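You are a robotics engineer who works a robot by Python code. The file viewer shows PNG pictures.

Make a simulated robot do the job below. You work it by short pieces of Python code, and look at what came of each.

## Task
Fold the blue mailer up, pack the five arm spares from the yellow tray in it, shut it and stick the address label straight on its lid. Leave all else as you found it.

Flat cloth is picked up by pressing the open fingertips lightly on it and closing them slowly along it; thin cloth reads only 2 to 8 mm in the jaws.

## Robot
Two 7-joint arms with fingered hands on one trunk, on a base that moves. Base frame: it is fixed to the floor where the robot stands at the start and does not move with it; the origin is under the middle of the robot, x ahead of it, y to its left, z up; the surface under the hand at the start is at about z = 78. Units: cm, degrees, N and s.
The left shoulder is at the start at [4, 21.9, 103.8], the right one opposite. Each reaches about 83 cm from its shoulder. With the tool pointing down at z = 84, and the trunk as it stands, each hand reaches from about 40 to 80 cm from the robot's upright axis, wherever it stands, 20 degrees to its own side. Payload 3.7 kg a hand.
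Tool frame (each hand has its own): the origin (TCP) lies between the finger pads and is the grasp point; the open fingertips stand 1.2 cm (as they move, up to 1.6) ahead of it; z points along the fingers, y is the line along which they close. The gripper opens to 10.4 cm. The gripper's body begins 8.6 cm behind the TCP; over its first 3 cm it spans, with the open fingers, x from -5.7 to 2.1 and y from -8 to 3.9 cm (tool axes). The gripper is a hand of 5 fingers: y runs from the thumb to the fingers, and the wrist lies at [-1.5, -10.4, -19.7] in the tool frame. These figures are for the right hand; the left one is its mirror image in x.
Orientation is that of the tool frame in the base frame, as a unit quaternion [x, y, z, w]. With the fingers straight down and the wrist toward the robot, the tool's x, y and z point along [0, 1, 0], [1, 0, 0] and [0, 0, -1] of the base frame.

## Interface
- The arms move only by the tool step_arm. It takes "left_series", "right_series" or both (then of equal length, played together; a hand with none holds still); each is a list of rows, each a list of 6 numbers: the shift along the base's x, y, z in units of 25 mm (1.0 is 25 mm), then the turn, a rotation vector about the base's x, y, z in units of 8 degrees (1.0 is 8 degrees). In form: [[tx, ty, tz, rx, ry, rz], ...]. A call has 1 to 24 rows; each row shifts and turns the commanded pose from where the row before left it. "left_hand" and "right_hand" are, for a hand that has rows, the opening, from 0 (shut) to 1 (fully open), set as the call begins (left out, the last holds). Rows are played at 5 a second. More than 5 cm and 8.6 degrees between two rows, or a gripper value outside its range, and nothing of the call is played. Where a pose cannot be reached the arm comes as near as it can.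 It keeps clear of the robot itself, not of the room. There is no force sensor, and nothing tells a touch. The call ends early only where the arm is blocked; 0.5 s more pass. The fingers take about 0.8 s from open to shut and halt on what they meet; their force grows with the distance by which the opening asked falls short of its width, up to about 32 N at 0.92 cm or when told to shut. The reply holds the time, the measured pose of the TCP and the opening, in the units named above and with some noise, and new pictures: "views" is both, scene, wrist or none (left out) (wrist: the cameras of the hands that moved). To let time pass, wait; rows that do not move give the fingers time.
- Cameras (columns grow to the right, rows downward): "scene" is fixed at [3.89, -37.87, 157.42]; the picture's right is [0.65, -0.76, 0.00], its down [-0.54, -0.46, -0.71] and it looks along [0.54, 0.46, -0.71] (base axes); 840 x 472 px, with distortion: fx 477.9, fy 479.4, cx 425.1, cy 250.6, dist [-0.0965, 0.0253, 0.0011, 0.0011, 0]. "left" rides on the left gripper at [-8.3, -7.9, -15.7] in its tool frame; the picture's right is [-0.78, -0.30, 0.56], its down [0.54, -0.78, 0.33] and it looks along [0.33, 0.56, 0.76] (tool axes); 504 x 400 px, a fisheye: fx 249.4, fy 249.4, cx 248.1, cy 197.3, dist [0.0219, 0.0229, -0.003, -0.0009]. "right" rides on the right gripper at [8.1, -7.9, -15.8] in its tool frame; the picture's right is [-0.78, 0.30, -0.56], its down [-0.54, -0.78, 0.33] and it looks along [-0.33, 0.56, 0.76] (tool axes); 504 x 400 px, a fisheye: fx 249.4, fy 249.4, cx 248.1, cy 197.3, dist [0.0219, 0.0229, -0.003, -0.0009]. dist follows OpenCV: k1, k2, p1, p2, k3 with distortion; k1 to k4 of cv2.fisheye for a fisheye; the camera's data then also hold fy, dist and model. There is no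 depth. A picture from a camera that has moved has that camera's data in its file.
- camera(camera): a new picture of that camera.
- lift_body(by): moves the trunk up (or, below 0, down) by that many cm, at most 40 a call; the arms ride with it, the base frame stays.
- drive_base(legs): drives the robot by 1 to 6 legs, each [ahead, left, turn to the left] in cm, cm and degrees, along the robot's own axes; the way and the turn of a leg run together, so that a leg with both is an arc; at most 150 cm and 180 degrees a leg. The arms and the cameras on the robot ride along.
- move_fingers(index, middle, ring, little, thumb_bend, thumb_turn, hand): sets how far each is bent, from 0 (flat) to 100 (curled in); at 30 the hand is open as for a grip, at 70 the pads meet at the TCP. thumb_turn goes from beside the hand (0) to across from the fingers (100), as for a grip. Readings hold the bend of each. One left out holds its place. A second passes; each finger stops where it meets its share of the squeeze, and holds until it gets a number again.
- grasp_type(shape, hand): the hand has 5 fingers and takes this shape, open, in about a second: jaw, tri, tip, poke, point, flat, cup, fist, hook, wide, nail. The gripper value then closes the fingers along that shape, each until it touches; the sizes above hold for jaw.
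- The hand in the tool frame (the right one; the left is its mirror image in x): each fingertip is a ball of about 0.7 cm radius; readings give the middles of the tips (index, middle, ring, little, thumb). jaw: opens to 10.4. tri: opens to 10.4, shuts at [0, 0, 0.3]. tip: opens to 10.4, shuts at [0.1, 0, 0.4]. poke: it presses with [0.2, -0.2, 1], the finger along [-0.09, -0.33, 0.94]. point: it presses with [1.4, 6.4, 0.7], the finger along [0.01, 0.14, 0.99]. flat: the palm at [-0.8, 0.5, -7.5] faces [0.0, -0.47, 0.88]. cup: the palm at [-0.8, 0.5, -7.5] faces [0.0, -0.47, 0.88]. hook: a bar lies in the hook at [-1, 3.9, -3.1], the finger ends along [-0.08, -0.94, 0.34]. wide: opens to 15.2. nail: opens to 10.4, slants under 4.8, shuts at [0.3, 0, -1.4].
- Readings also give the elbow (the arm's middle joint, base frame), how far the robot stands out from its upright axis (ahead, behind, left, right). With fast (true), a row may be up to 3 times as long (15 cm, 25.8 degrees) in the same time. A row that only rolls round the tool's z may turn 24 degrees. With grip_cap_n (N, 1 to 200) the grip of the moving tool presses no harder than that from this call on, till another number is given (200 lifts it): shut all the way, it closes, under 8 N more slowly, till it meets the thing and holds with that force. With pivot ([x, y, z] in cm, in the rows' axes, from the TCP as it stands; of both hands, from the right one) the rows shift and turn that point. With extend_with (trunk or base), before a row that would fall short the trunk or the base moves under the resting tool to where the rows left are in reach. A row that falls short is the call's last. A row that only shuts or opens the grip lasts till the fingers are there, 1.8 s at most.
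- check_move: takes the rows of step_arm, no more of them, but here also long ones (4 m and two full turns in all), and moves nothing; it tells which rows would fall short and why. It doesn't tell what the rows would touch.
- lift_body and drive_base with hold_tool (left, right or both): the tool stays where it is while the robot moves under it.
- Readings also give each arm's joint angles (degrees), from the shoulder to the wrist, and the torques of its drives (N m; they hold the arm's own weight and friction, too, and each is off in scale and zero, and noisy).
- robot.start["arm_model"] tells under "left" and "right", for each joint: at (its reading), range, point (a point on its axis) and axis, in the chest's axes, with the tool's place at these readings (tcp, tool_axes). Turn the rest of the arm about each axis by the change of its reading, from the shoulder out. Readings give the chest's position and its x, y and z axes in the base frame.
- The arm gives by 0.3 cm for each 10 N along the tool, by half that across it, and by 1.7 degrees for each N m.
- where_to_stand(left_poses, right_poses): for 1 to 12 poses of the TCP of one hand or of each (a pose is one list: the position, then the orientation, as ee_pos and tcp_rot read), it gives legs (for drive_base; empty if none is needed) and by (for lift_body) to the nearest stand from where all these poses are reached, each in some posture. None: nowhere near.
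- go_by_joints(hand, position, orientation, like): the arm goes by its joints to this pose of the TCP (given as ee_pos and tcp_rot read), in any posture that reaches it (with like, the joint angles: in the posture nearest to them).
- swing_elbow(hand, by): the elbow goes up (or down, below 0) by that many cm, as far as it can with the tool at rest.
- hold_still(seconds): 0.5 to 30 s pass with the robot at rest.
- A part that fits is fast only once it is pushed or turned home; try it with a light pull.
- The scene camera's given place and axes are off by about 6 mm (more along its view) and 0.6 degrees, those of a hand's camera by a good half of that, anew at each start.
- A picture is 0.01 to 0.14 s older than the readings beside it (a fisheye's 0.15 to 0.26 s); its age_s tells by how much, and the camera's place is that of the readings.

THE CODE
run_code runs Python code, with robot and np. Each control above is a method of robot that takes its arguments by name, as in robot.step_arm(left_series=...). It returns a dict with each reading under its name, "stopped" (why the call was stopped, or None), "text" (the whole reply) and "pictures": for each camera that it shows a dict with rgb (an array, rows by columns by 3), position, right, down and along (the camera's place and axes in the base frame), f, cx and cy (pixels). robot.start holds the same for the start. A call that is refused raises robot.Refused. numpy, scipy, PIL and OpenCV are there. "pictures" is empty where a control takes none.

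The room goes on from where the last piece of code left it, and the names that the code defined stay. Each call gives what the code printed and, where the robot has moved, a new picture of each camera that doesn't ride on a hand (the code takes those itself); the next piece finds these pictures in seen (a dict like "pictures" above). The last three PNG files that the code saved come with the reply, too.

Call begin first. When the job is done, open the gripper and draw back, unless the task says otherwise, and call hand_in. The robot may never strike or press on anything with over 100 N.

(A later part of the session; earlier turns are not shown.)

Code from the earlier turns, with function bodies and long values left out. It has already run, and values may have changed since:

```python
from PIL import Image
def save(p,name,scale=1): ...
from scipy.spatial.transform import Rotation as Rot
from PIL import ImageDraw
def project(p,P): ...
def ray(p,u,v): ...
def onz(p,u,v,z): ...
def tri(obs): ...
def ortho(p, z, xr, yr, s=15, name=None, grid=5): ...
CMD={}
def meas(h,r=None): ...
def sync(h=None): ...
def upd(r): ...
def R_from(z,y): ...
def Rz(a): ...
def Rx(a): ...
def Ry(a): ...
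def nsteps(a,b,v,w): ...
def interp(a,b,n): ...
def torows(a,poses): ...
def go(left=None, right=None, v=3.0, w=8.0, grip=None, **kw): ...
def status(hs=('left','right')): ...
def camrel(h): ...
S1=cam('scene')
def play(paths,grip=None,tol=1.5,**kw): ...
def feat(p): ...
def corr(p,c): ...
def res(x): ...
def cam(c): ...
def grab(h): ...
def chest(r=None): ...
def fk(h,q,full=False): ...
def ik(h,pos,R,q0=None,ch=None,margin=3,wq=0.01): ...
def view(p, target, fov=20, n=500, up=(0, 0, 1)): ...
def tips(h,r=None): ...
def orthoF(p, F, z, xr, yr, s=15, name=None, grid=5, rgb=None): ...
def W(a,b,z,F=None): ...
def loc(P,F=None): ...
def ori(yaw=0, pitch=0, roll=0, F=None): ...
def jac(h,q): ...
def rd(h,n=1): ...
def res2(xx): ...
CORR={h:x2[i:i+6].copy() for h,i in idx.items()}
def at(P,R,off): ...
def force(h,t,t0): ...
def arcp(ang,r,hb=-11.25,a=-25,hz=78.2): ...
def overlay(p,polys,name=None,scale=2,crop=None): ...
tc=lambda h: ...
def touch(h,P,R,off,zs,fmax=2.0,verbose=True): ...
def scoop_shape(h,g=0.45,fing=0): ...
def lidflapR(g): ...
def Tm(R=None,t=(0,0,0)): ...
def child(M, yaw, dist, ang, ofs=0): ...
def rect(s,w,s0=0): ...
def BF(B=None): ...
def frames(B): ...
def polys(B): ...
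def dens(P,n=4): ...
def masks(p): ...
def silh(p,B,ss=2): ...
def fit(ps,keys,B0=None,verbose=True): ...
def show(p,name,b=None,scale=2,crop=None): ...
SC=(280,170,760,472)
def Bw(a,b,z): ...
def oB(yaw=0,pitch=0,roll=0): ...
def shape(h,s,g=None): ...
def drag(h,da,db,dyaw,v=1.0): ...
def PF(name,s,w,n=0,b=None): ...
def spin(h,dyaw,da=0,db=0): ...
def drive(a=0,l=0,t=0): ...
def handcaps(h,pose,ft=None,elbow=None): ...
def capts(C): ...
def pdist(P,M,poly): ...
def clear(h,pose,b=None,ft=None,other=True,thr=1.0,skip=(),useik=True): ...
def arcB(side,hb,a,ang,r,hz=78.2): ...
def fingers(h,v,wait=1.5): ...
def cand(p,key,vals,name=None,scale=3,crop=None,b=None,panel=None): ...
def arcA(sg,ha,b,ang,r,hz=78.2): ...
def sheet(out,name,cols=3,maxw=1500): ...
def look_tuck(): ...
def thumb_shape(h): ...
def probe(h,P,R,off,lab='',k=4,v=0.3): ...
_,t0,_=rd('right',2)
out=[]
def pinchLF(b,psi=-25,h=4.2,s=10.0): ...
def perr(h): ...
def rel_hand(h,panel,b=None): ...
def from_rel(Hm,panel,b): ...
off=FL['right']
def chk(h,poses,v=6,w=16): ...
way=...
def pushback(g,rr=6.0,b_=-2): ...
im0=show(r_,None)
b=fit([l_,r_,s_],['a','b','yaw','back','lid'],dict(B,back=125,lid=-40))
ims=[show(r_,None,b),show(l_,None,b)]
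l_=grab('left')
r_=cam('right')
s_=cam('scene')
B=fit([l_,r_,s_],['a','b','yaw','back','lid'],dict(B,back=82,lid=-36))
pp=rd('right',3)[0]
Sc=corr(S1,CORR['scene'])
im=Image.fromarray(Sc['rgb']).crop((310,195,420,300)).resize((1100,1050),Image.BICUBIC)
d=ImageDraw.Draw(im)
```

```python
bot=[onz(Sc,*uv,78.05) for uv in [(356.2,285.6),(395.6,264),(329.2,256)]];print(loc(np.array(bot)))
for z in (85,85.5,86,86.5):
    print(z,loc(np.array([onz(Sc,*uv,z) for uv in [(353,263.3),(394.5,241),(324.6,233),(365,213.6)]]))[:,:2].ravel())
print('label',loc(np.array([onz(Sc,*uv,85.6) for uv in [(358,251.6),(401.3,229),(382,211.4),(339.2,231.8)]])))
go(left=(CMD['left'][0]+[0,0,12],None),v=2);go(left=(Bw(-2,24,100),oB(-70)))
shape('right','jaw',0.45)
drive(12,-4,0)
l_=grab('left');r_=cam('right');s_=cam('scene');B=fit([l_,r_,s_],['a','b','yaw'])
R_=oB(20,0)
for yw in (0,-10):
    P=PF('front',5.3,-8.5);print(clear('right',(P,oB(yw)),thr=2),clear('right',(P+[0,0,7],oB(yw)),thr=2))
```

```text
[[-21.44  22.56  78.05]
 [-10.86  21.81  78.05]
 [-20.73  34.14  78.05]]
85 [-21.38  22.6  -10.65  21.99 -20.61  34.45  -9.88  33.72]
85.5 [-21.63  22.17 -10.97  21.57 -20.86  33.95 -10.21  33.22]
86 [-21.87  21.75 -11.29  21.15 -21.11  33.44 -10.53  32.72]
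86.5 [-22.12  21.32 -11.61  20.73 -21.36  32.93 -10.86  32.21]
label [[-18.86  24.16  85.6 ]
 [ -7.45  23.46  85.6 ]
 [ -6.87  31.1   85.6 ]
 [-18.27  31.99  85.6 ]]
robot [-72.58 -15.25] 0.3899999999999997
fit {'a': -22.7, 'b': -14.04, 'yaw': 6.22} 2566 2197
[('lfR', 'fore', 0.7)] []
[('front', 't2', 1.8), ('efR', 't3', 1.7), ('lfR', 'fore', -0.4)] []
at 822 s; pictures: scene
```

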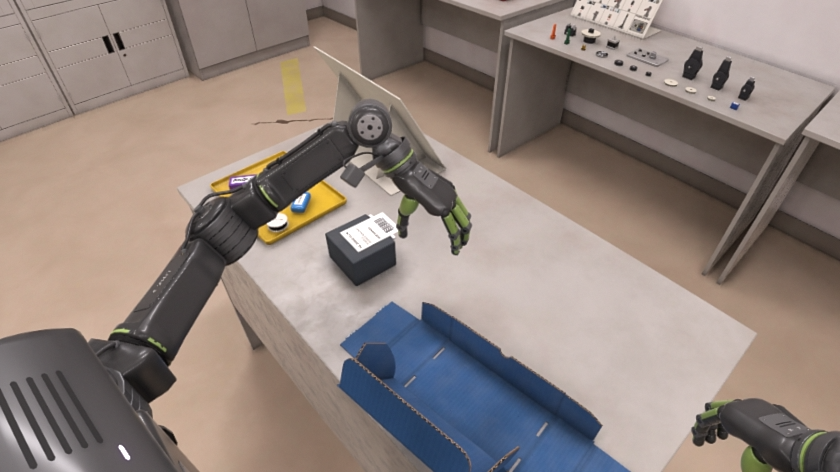

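```python
PRN=[(-21.6,-6.3),(21.8,34.6),(78,85.3)]
upd(robot.lift_body(by=9));sync()
P=PF('front',5.3,-5);R_=oB(0,-6)
print(clear('right',(P,R_),thr=2),clear('right',(P+[0,0,7],R_),thr=2))
go(right=[(P+[0,0,18],R_),(P+[0,0,6],R_)],v=2.5);go(right=(P,R_),v=1.2)
go(right=[(None,None)]*5,grip={'right':0})
drag('right',-14-B['a'],-19-B['b'],-B['yaw'])
s_=cam('scene');l_=grab('left');B=fit([s_,l_],['a','b','yaw'])
for i in range(2):
    if abs(B['yaw'])<1.5: break
    spin('right',-B['yaw'])
    s_=cam('scene');l_=grab('left');B=fit([s_,l_],['a','b','yaw'])
show(l_,'b.png');status(['right'])
```

```text
[('lfR', 'fore', 0.2)] []
fit {'a': -15.0, 'b': -17.88, 'yaw': -9.38} 11369 4957
fit {'a': -15.38, 'b': -18.62, 'yaw': -2.25} 7710 5519
fit {'a': -15.83, 'b': -19.23, 'yaw': -0.38} 5423 5351
right pos [ 56.82 -29.65  83.66] err [-0.03 -0.08  0.17] rerr [ 0.  -0.3 -0.1] q [68.5, 12.8, -61.3, 54.1, 46.3, -66.6, 25.0] elb [21.21, -43.0, 102.8] w 0.0 bend [69.0, 71.0, 71.0, 72.0, 70.0, 100.0]
at 838 s; pictures: scene, b.png
```

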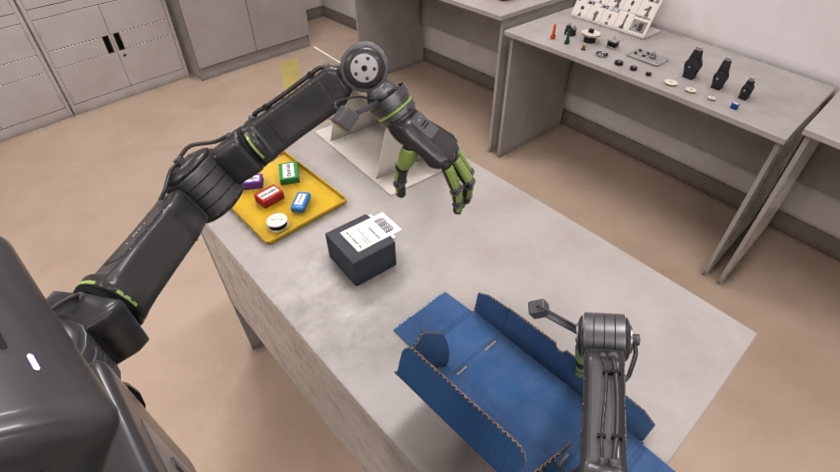

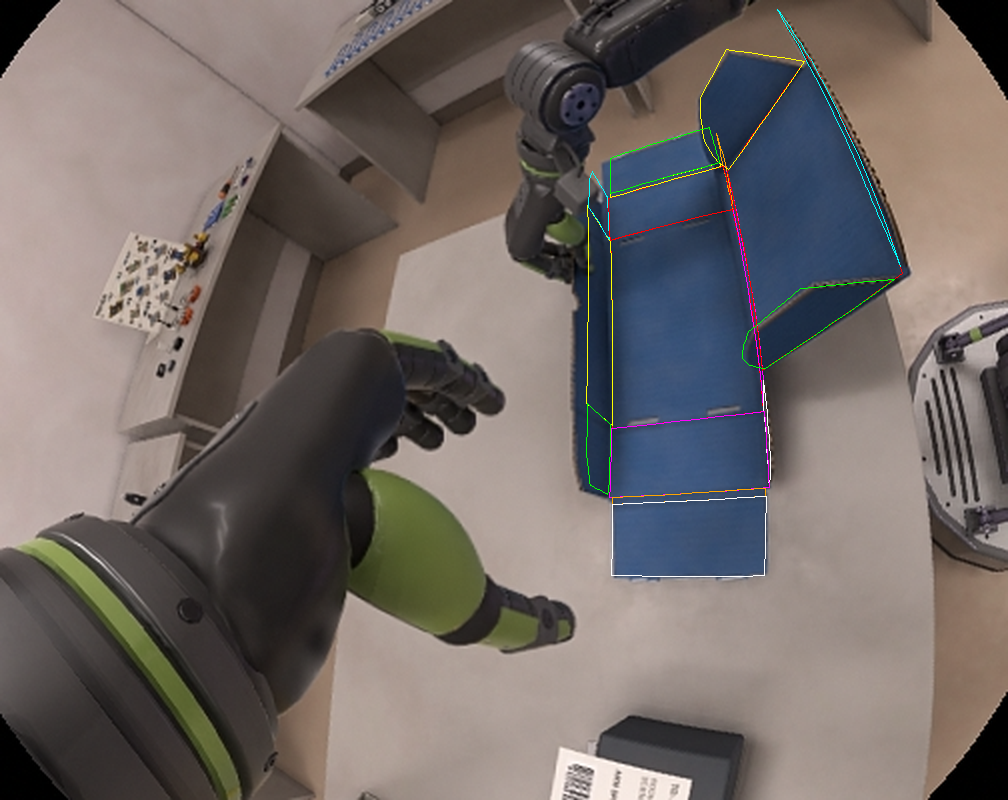

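```python
go(right=[(None,None)]*5,grip={'right':0.4})
go(right=(CMD['right'][0]+[0,0,10],None),v=2)
go(right=(Bw(2,-20,95),oB(70)))
shape('right','point');r=upd(robot.hold_still(seconds=5));print(r['right_bend'],r['right_fingertips'])
PT={'right':np.array(r['right_fingertips'][0])};PT['left']=PT['right']*[-1,1,1]
drive(4,-4,0)
go(left=(Bw(1,14,96),oB(-90)))
def look(keys=('a','b','yaw'),cams=('left','right','scene'),name='a.png',b0=None,extra=None):
    global B,l_,r_,s_
    l_=grab('left');r_=cam('right');s_=cam('scene');d={'left':l_,'right':r_,'scene':s_}
    if keys: B=fit([d[c] for c in cams],list(keys),b0 or B)
    elif b0: B=b0
    if name: sheet([show(l_,None),show(r_,None)],name,2)
look(('a','b','yaw','front','back','lid'))
show(s_,'b.png',None,3,(340,220,760,472))
```

```text
[29.0, 100.0, 100.0, 100.0, 99.0, 87.0] [[1.44, 6.23, 0.06], [-1.03, -0.72, -5.67], [-2.42, -1.02, -6.29], [-3.73, -0.85, -6.68], [1.86, 3.06, -2.68]]
robot [-69.27 -19.  ] -0.010000000000000675
fit {'a': -15.26, 'b': -19.05, 'yaw': 1.5, 'front': 86.5, 'back': 84.0, 'lid': -40.5} 8610 2792
at 855 s; pictures: scene, a.png, b.png
```

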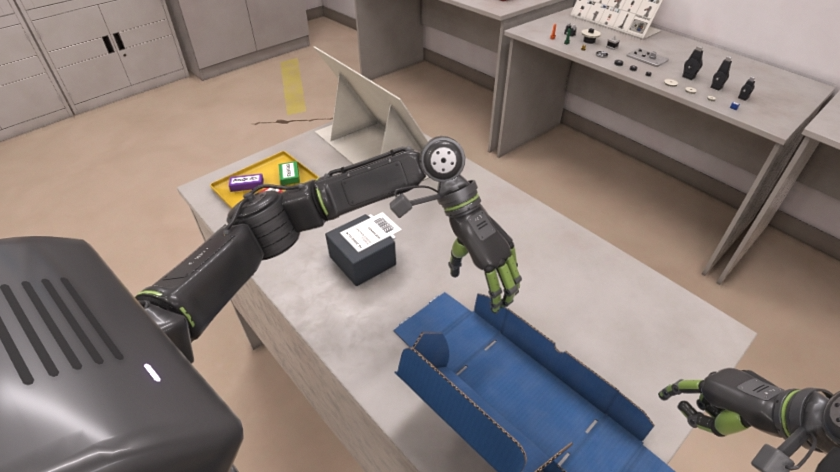

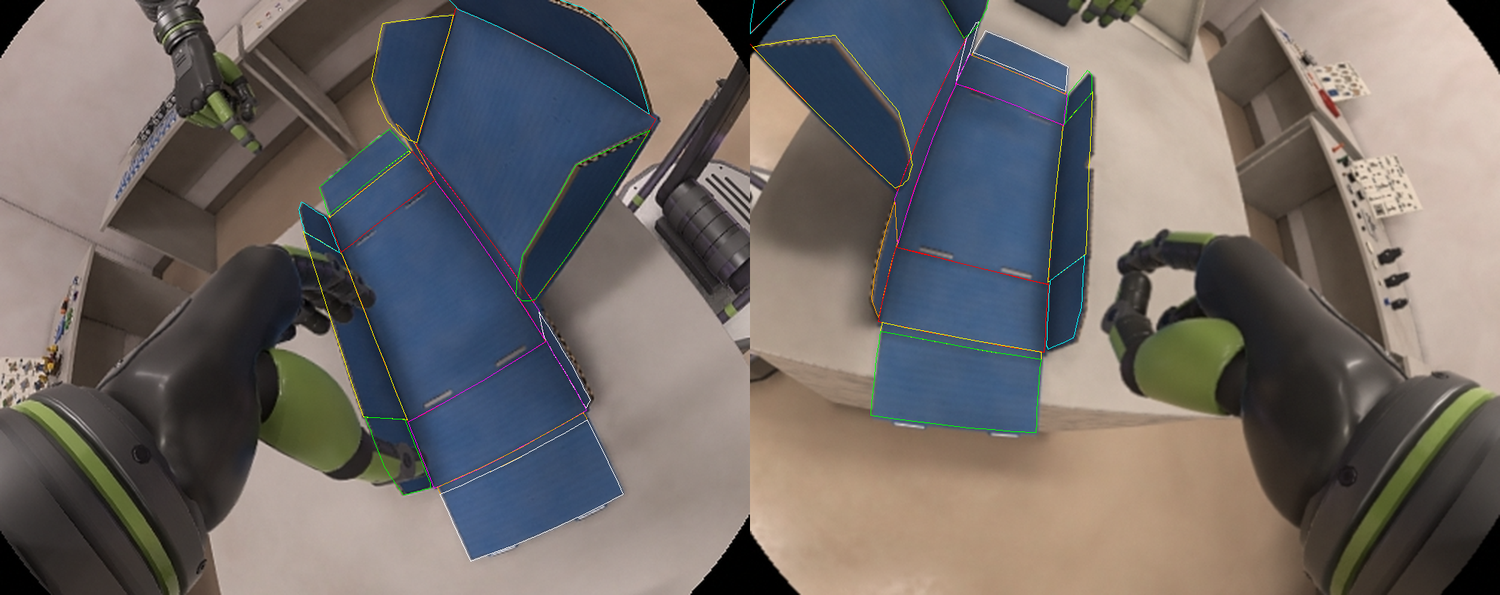

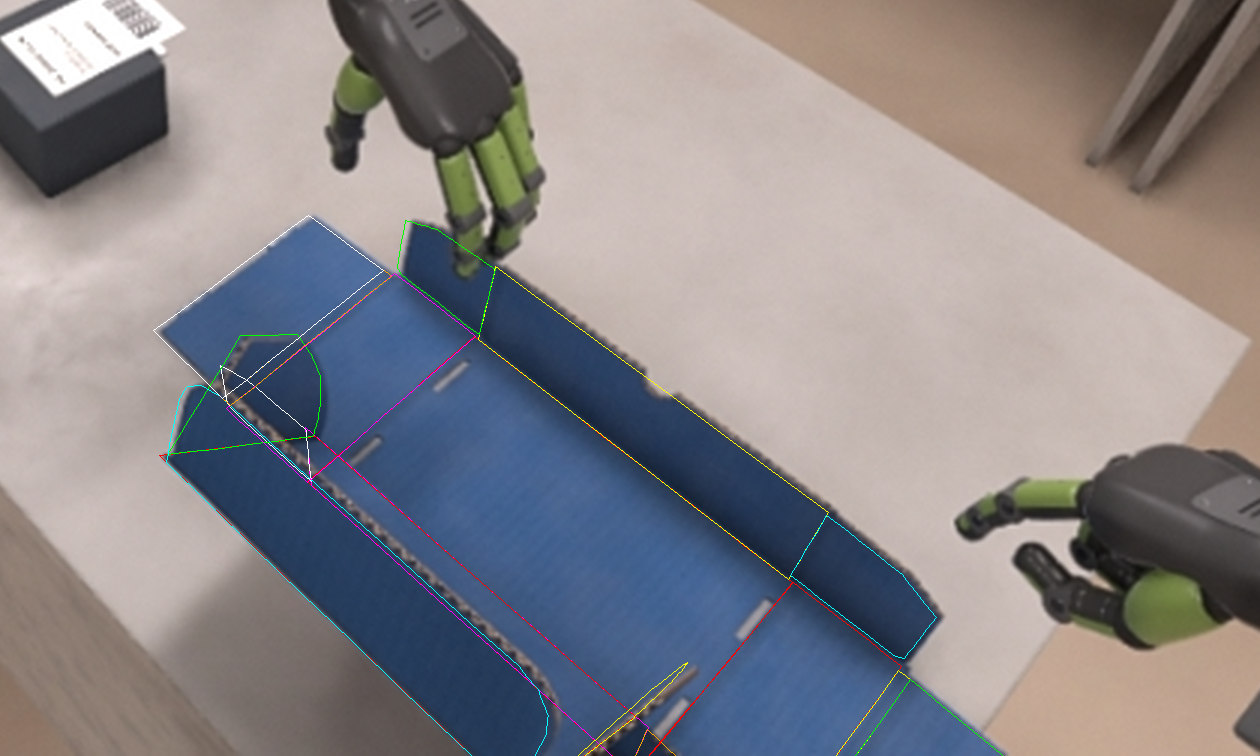

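```python
B.update(front=85.5,back=83,lid=-39)
holdL=(Bw(0.4,8,78.6),oB(-90));print(clear('left',holdL,thr=1.5))
def earpose(h,ear,g,yaw,e=5.7,s=5.15,n=-0.85,pitch=-12,dz=0):
    sg=1 if ear in('efR','ebL') else -1
    return at(PF(ear,e,sg*s,n,dict(B,**{ear:g}))+[0,0,dz],oB(yaw,pitch),PT[h])
for ear,yaw in (('efR',70),('ebR',95)):
    for g in (-12,30,60,90,133):
        print(ear,g,clear('right',earpose('right',ear,g,yaw),dict(B,**{ear:max(g,0)}),other=holdL))
```

```text
[('base', 't0', -0.8), ('oL', 'tt', -0.7)]
efR -12 []
efR 30 [('efR', 't0', -0.1)]
efR 60 [('efR', 't0', -0.1)]
efR 90 [('efR', 't0', -0.1)]
efR 133 [('efR', 't0', -0.0)]
ebR -12 [('ebR', 't0', 0.9)]
ebR 30 [('ebR', 't0', -0.2)]
ebR 60 [('ebR', 't0', -0.2)]
ebR 90 [('ebR', 't0', -0.1)]
ebR 133 [('ebR', 't0', -0.0)]
at 855 s; pictures: none, as the robot has not moved
```

```python
go(left=[(holdL[0]+[0,0,10],holdL[1]),(holdL[0]+[0,0,2],None)],v=2);go(left=holdL,v=0.6)
def fold_ear(h,ear,yaw,g0,g1,back=60):
    go(**{h:[earpose(h,ear,g0-15,yaw,dz=8),earpose(h,ear,g0-15,yaw)]},v=2)
    gs=np.linspace(g0-15,g1,int((g1-g0+15)/12)+2)[1:]
    go(**{h:[earpose(h,ear,g,yaw) for g in gs]},v=1.2)
    p=grab(h);im=cand(p,ear,(g1-10,g1,g1+10),None,2)
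    go(**{h:[earpose(h,ear,g,yaw) for g in np.linspace(g1,back,5)[1:]]+[earpose(h,ear,back,yaw,dz=5)]},v=1.5)
    return im
im=fold_ear('right','efR',70,0,130)
go(right=(Bw(6,-20,90),oB(90)))
B['efR']=88
look(('a','b','yaw'),name=None)
sheet([im,cand(r_,'efR',(70,80,90,100),None,2),cand(l_,'efR',(70,80,90,100),None,2)],'a.png',2);cand(s_,'efR',(70,80,90,100),'b.png',5,(540,360,700,472))
```

```text
fit {'a': -17.63, 'b': -17.68, 'yaw': -12.0} 53250 5381
at 869 s; pictures: scene, a.png, b.png
```

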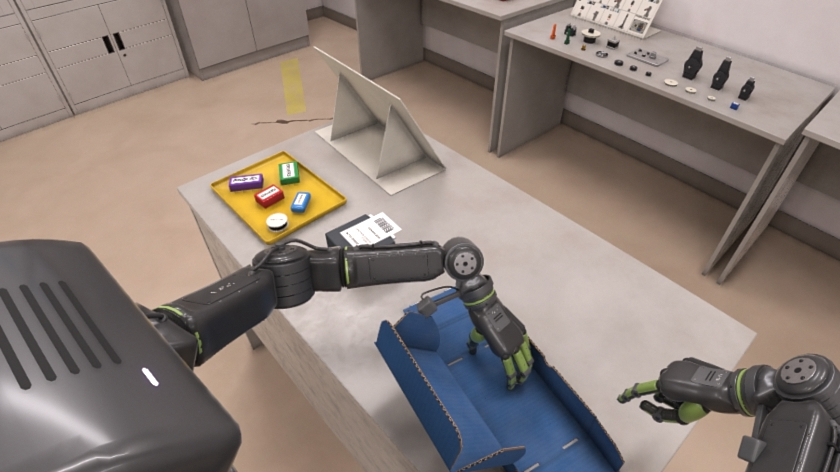

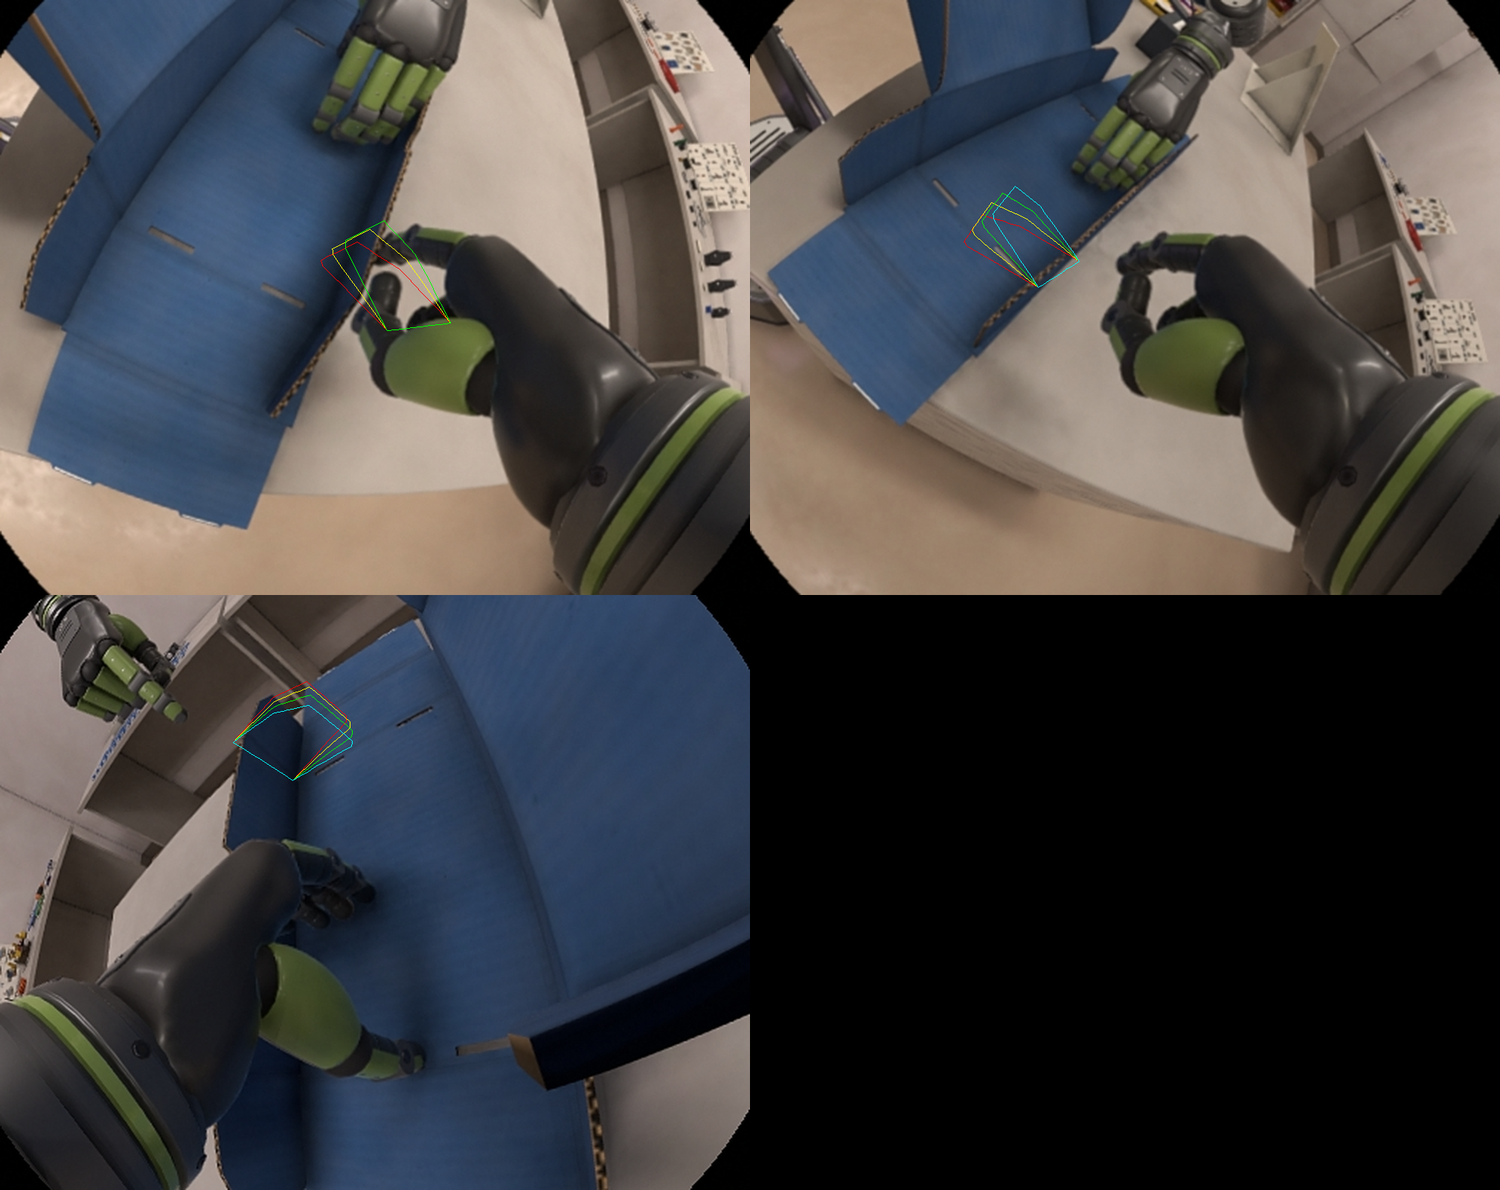

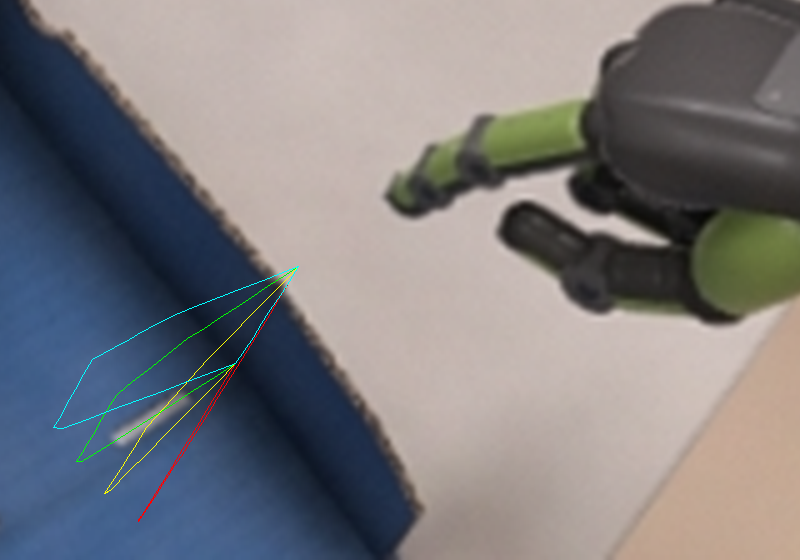

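```python
status();print(perr('left'),loc(tips('left'),BF()))
B['efR']=5
look(('a','b','yaw','front','efR','back','lid'))
sheet([view(r_,PF('efR',4,1),30),view(l_,PF('efR',4,1),25),view(s_,PF('efR',4,1),12)],'b.png')
```

```text
left pos [ 50.05 -15.8   79.42] err [ 0.07 -0.26  0.82] rerr [-0.6 -0.2 -0.3] q [62.2, 26.3, -66.3, 66.9, 95.0, -67.7, -59.9] elb [29.77, 13.91, 100.34] w 8.1 bend [38.0, 39.0, 38.0, 38.0, 40.0, 99.0]
right pos [ 52.41 -44.07  90.13] err [-0.02 -0.08  0.13] rerr [ 0.1 -0.  -0. ] q [73.6, 23.2, -48.2, 41.1, 89.8, -93.2, -78.1] elb [23.27, -53.52, 106.17] w 0.01 bend [28.0, 100.0, 100.0, 100.0, 99.0, 87.0]
[ 0.17 -0.22  0.88] [[ 1.91  1.97 79.13]
 [ 3.46  2.33 79.13]
 [ 5.11  2.66 79.5 ]
 [ 6.55  2.85 81.08]
 [ 0.15 11.5  79.1 ]]
fit {'a': -17.45, 'b': -17.73, 'yaw': -12.53, 'front': 99.0, 'efR': 2.6, 'back': 83.0, 'lid': -39.0} 5729 2737
at 871 s; pictures: scene, a.png, b.png
```

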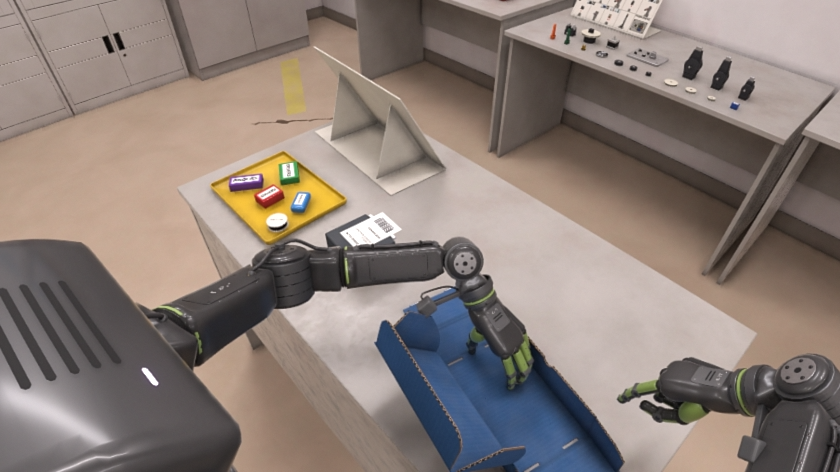

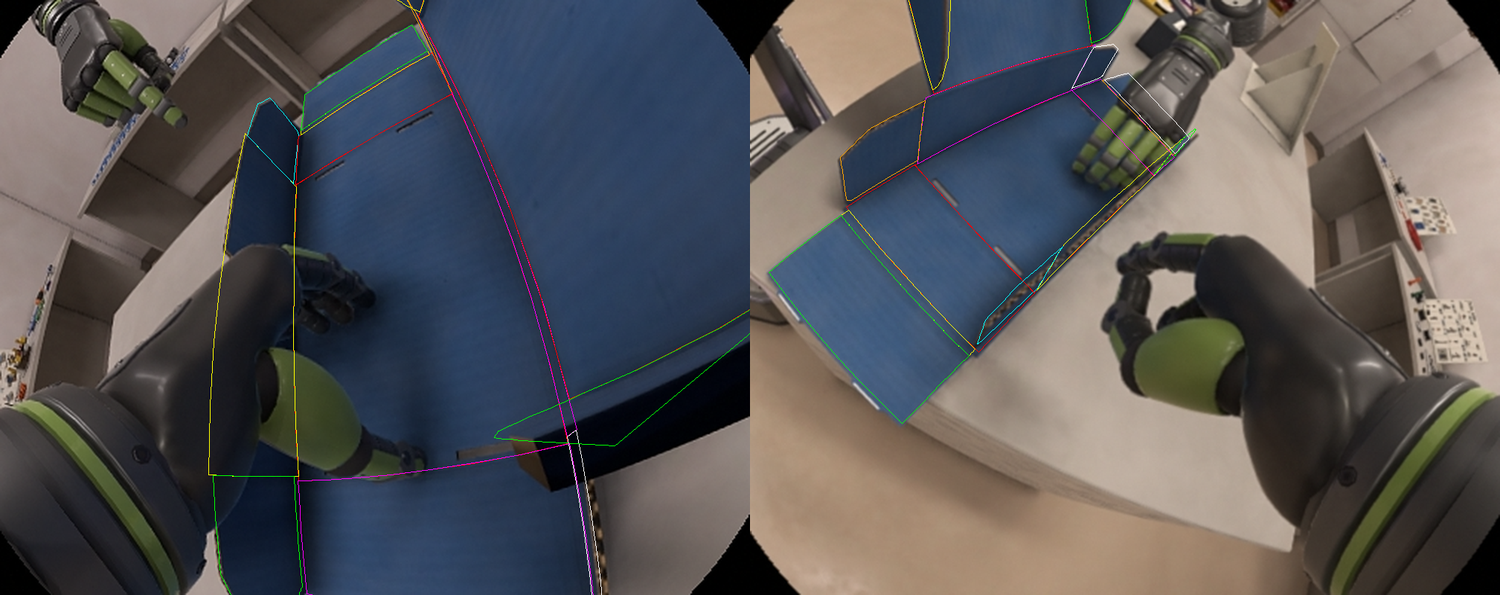

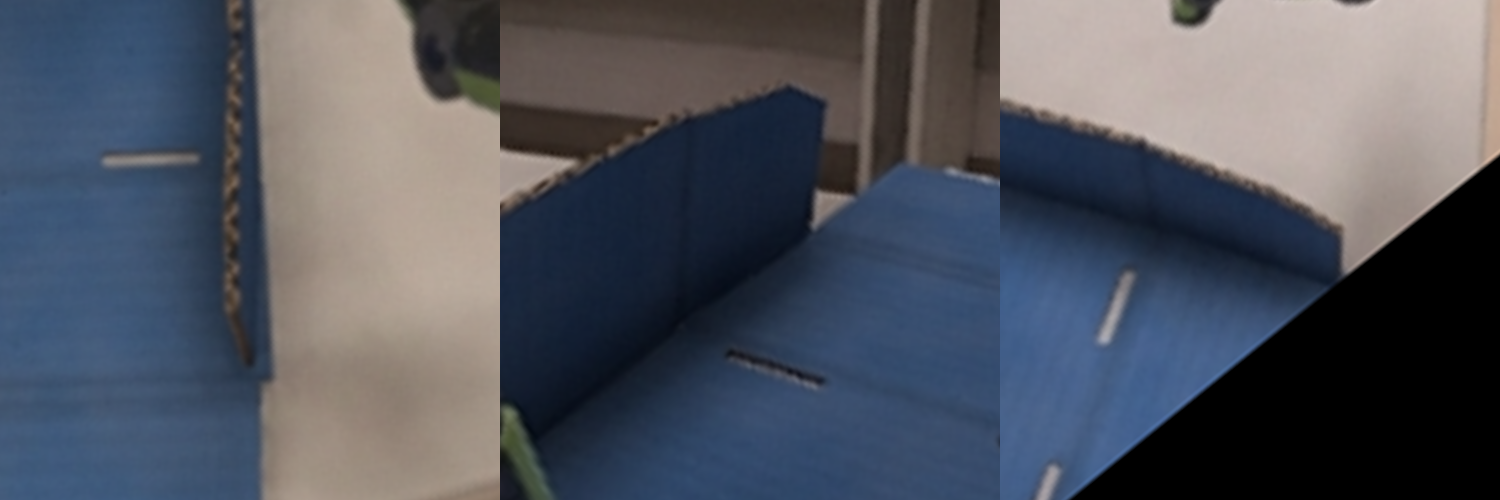

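```python
p,R=CMD['left'];go(left=(p+[0,0,1.6],None),v=0.7)
go(left=(Bw(0.6,10,81.5),oB(-90)),v=1,w=3);go(left=(Bw(1,12,92),None),v=2);go(left=(Bw(1,20,99),oB(-85)),v=2)
shape('right','jaw',0.45)
look(('a','b','yaw','front','back','lid'),name=None)
P=PF('front',5.3,-5);R_=oB(0,-8)
print(clear('right',(P,R_),thr=2),clear('right',(P+[0,0,7],R_),thr=2))
go(right=[(Bw(10,-16,97),oB(30)),(P+[0,0,10],R_),(P+[0,0,6],R_)],v=2.5);go(right=(P,R_),v=1.2)
go(right=[(None,None)]*5,grip={'right':0})
drag('right',-14.5-B['a'],-19.8-B['b'],-B['yaw'])
look(('a','b','yaw','front'),name=None,b0=dict(B,front=88))
for i in range(2):
    if abs(B['yaw'])<2: break
    spin('right',-B['yaw']);look(('a','b','yaw','front'),name=None)
go(right=[(None,None)]*5,grip={'right':0.4})
go(right=(CMD['right'][0]+[0,0,10],None),v=2)
go(right=(Bw(2,-20,95),oB(70)),left=(Bw(1,16,96),oB(-90)))
shape('right','point');upd(robot.hold_still(seconds=4))
look(('a','b','yaw','front','back','lid'))
```

```text
fit {'a': -17.45, 'b': -17.68, 'yaw': -12.9, 'front': 97.5, 'back': 83.0, 'lid': -38.4} 2602 2229
[('front', 't0', 1.9)] []
fit {'a': -15.4, 'b': -18.12, 'yaw': -12.15, 'front': 79.6} 20073 2743
fit {'a': -15.87, 'b': -18.73, 'yaw': -7.5, 'front': 81.1} 18636 3410
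fit {'a': -16.51, 'b': -20.03, 'yaw': 0.83, 'front': 80.5} 4680 4057
fit {'a': -16.46, 'b': -20.41, 'yaw': 3.08, 'front': 87.7, 'back': 81.5, 'lid': -40.8} 9584 2535
at 908 s; pictures: scene, a.png
```

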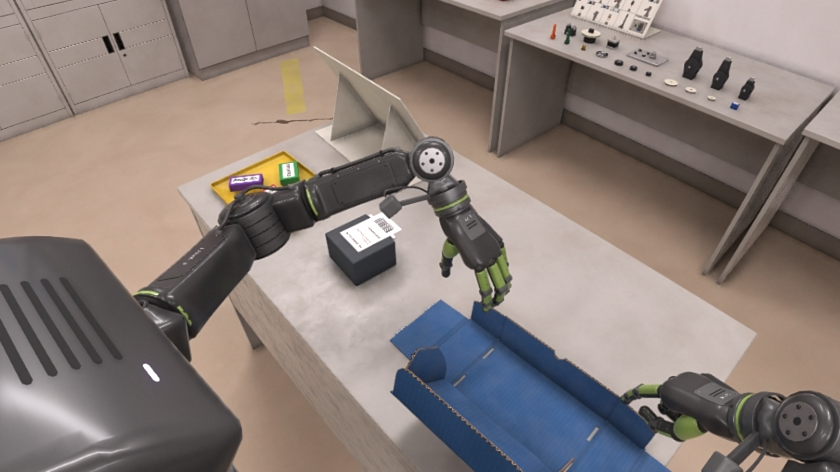

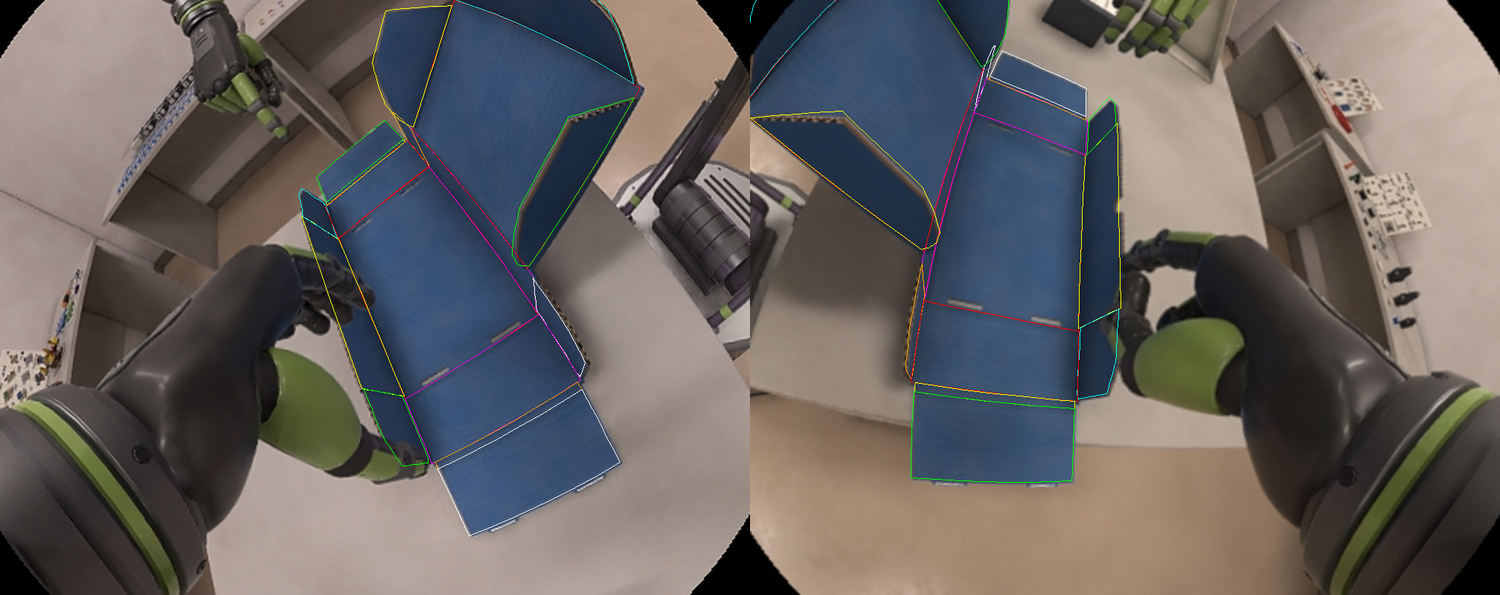

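```python
B.update(front=87,efR=2)
holdL=(Bw(1.3,8,78.4),oB(-90));print(clear('left',holdL,thr=1.5))
go(left=[(holdL[0]+[0,0,10],holdL[1]),(holdL[0]+[0,0,2],None)],v=2);go(left=holdL,v=0.6)
for g in (-12,20,40): print(clear('right',earpose('right','efR',g,80,e=6.2,s=1.6,pitch=5),dict(B,efR=max(g,0))))
go(right=[earpose('right','efR',-20,80,e=6.2,s=1.6,pitch=5,dz=12),earpose('right','efR',-20,80,e=6.2,s=1.6,pitch=5)],v=2)
_,t0,_=rd('right',3);out=[]
for g in (0,12,24,36):
    go(right=earpose('right','efR',g,80,e=6.2,s=1.6,pitch=5),v=0.4);p,t,tp=rd('right',3);print(g,Rz(-BF()[2]).apply(force('right',t,t0)).round(1))
    r_=cam('right');out.append(show(r_,None,dict(B,efR=g),3,(130,110,380,360)))
sheet(out,'a.png',2)
```

```text
[('base', 't2', -0.7), ('front', 'f3', 1.1), ('oL', 'tt', -0.7)]
[('IK', 1.4, 4.1), ('efR', 'f0', 0.9)]
[('efR', 'f0', -0.0), ('oR', 't0', 1.0)]
[('efR', 't0', 0.0)]
TEXT: ['right hand out of reach, approached as far as the arm can: row 6 (row 6: the arm is stretched; short by 1.5 cm and 2.0 degrees)']
right pos [ 55.31 -48.78  91.85] err [-1.19  0.66 12.69] rerr [-0.7  0.1 -1.5] q [84.1, 16.8, -47.2, 10.1, 90.0, -91.2, -90.1] elb [25.79, -50.65, 111.63] w 9.62 bend [29.0, 100.0, 100.0, 100.0, 98.0, 87.0]
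Traceback (most recent call last):
  File "code73", line 6, in <module>
    go(right=[earpose('right','efR',-20,80,e=6.2,s=1.6,pitch=5,dz=12),earpose('right','efR',-20,80,e=6.2,s=1.6,pitch=5)],v=2)
    ~~^^^^^^^^^^^^^^^^^^^^^^^^^^^^^^^^^^^^^^^^^^^^^^^^^^^^^^^^^^^^^^^^^^^^^^^^^^^^^^^^^^^^^^^^^^^^^^^^^^^^^^^^^^^^^^^^^^^^^^^
  File "code3", line 61, in go
    return play(paths,grip,**kw)
  File "code5", line 19, in play
    raise RuntimeError('move ended early')
RuntimeError: move ended early
at 915 s; pictures: scene
```

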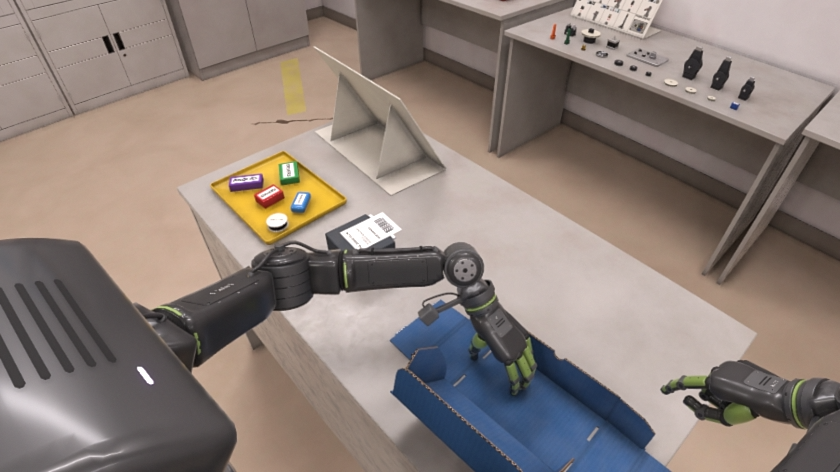

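```python
def resync(h):
    rs=[upd(robot.hold_still(seconds=0.5)) for i in range(4)]
    CMD[h]=(np.mean([r[h+'_ee_pos'] for r in rs],0),Rot.from_quat([r[h+'_tcp_rot'] for r in rs]).mean())
go(left=(holdL[0]+[0,0,2.5],None),v=0.8)
r=upd(robot.drive_base(legs=[[4,-3,0]],hold_tool='left'));print(r['text'][-300:]);resync('left');resync('right')
look(('a','b','yaw'),name=None)
holdL=(Bw(1.3,8,78.4),oB(-90));go(left=(holdL[0]+[0,0,2],holdL[1]),v=1);go(left=holdL,v=0.6)
go(right=[earpose('right','efR',-20,80,e=6.2,s=1.6,pitch=5,dz=12),earpose('right','efR',-20,80,e=6.2,s=1.6,pitch=5)],v=2)
_,t0,_=rd('right',3);out=[]
for g in (0,12,24,36):
    go(right=earpose('right','efR',g,80,e=6.2,s=1.6,pitch=5),v=0.4);p,t,tp=rd('right',3);print(g,Rz(-BF()[2]).apply(force('right',t,t0)).round(1))
    r_=cam('right');out.append(show(r_,None,dict(B,efR=g),3,(130,110,380,360)))
sheet(out,'a.png',2)
```

```text
12, 0.1]
right_elbow: [29.3, -53.61, 111.78]
trunk travel left (down, up): [-37.2, 10.0]
robot x, y, heading: [-1.14, -19.84, -7.7]
stands out: [70.4, 36.1, 46.9, 41.6]
chest position: [-0.84, -19.78, 113.42]
chest axes: [[0.9907, -0.1358, -0.0027], [0.1358, 0.9907, -0.0003], [0.0027, -0.0001, 1.0]]
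fit {'a': -16.51, 'b': -20.09, 'yaw': 2.93} 3632 2530
0 [-0.2 -0.5 -0.6]
12 [-0.9 -1.3 -0.3]
24 [-1.4 -1.3 -0.5]
36 [-1.  -1.4 -0.8]
at 940 s; pictures: scene, a.png
```

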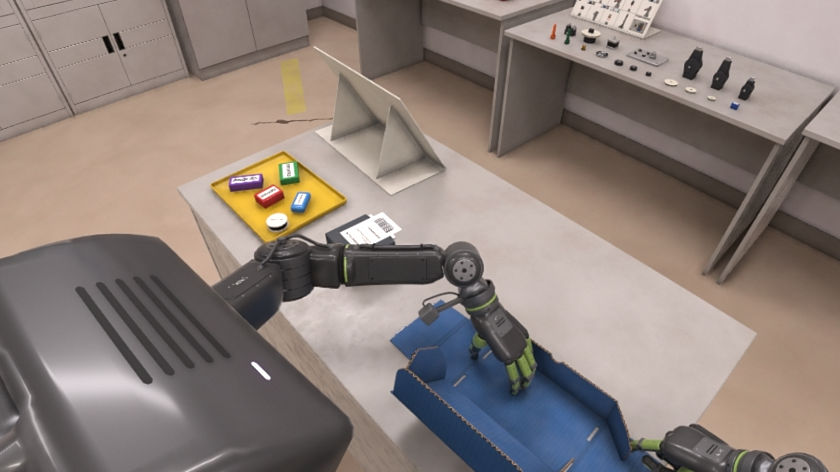

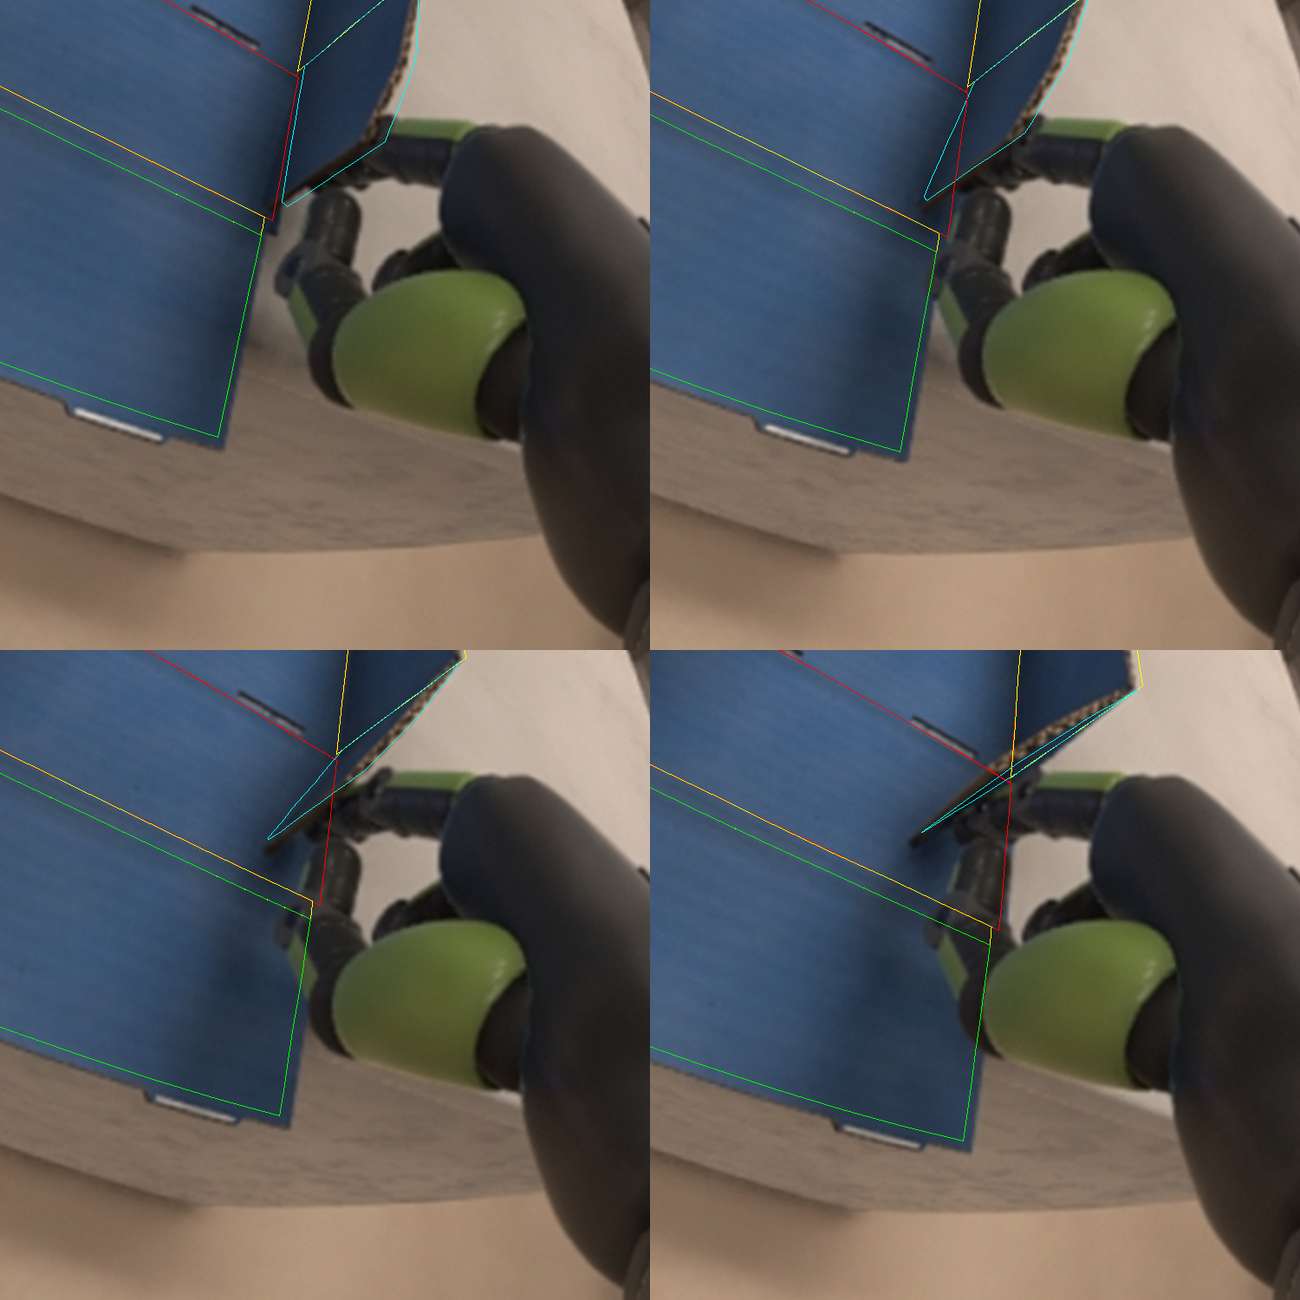

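```python
def earpath(h,ear,g,yaw0,yaw1):
    k=np.clip((g-45)/40,0,1)
    return earpose(h,ear,g,yaw0+(yaw1-yaw0)*k,e=6.2-0.5*k,s=1.6+3.5*k,pitch=5-17*k)
for g in (50,60,75,90): print(g,clear('right',earpath('right','efR',g,80,70),dict(B,efR=g)))
go(right=[earpath('right','efR',g,80,70) for g in (45,55,65,75,85,97,108,119,130)],v=0.6,w=4)
r_=grab('right');im=cand(r_,'efR',(120,130,140),None,3,(130,110,380,360))
go(right=[earpath('right','efR',g,80,70) for g in (110,85)]+[earpose('right','efR',65,70),earpose('right','efR',65,70,dz=4)],v=1)
go(right=(Bw(9,-14,90),oB(90)))
B['efR']=88
look(('a','b','yaw','front'),name=None)
sheet([im,cand(r_,'efR',(70,80,90,100),None,3,(50,50,300,300))],'a.png',2);cand(s_,'efR',(70,80,90,100),'b.png',5,(540,360,700,472))
```

```text
50 [('efR', 't0', 0.0)]
60 [('efR', 't0', -0.0)]
75 [('efR', 't0', -0.0)]
90 [('efR', 't0', -0.1)]
fit {'a': -16.41, 'b': -20.29, 'yaw': 3.16, 'front': 90.6} 6554 4705
at 951 s; pictures: scene, a.png, b.png
```

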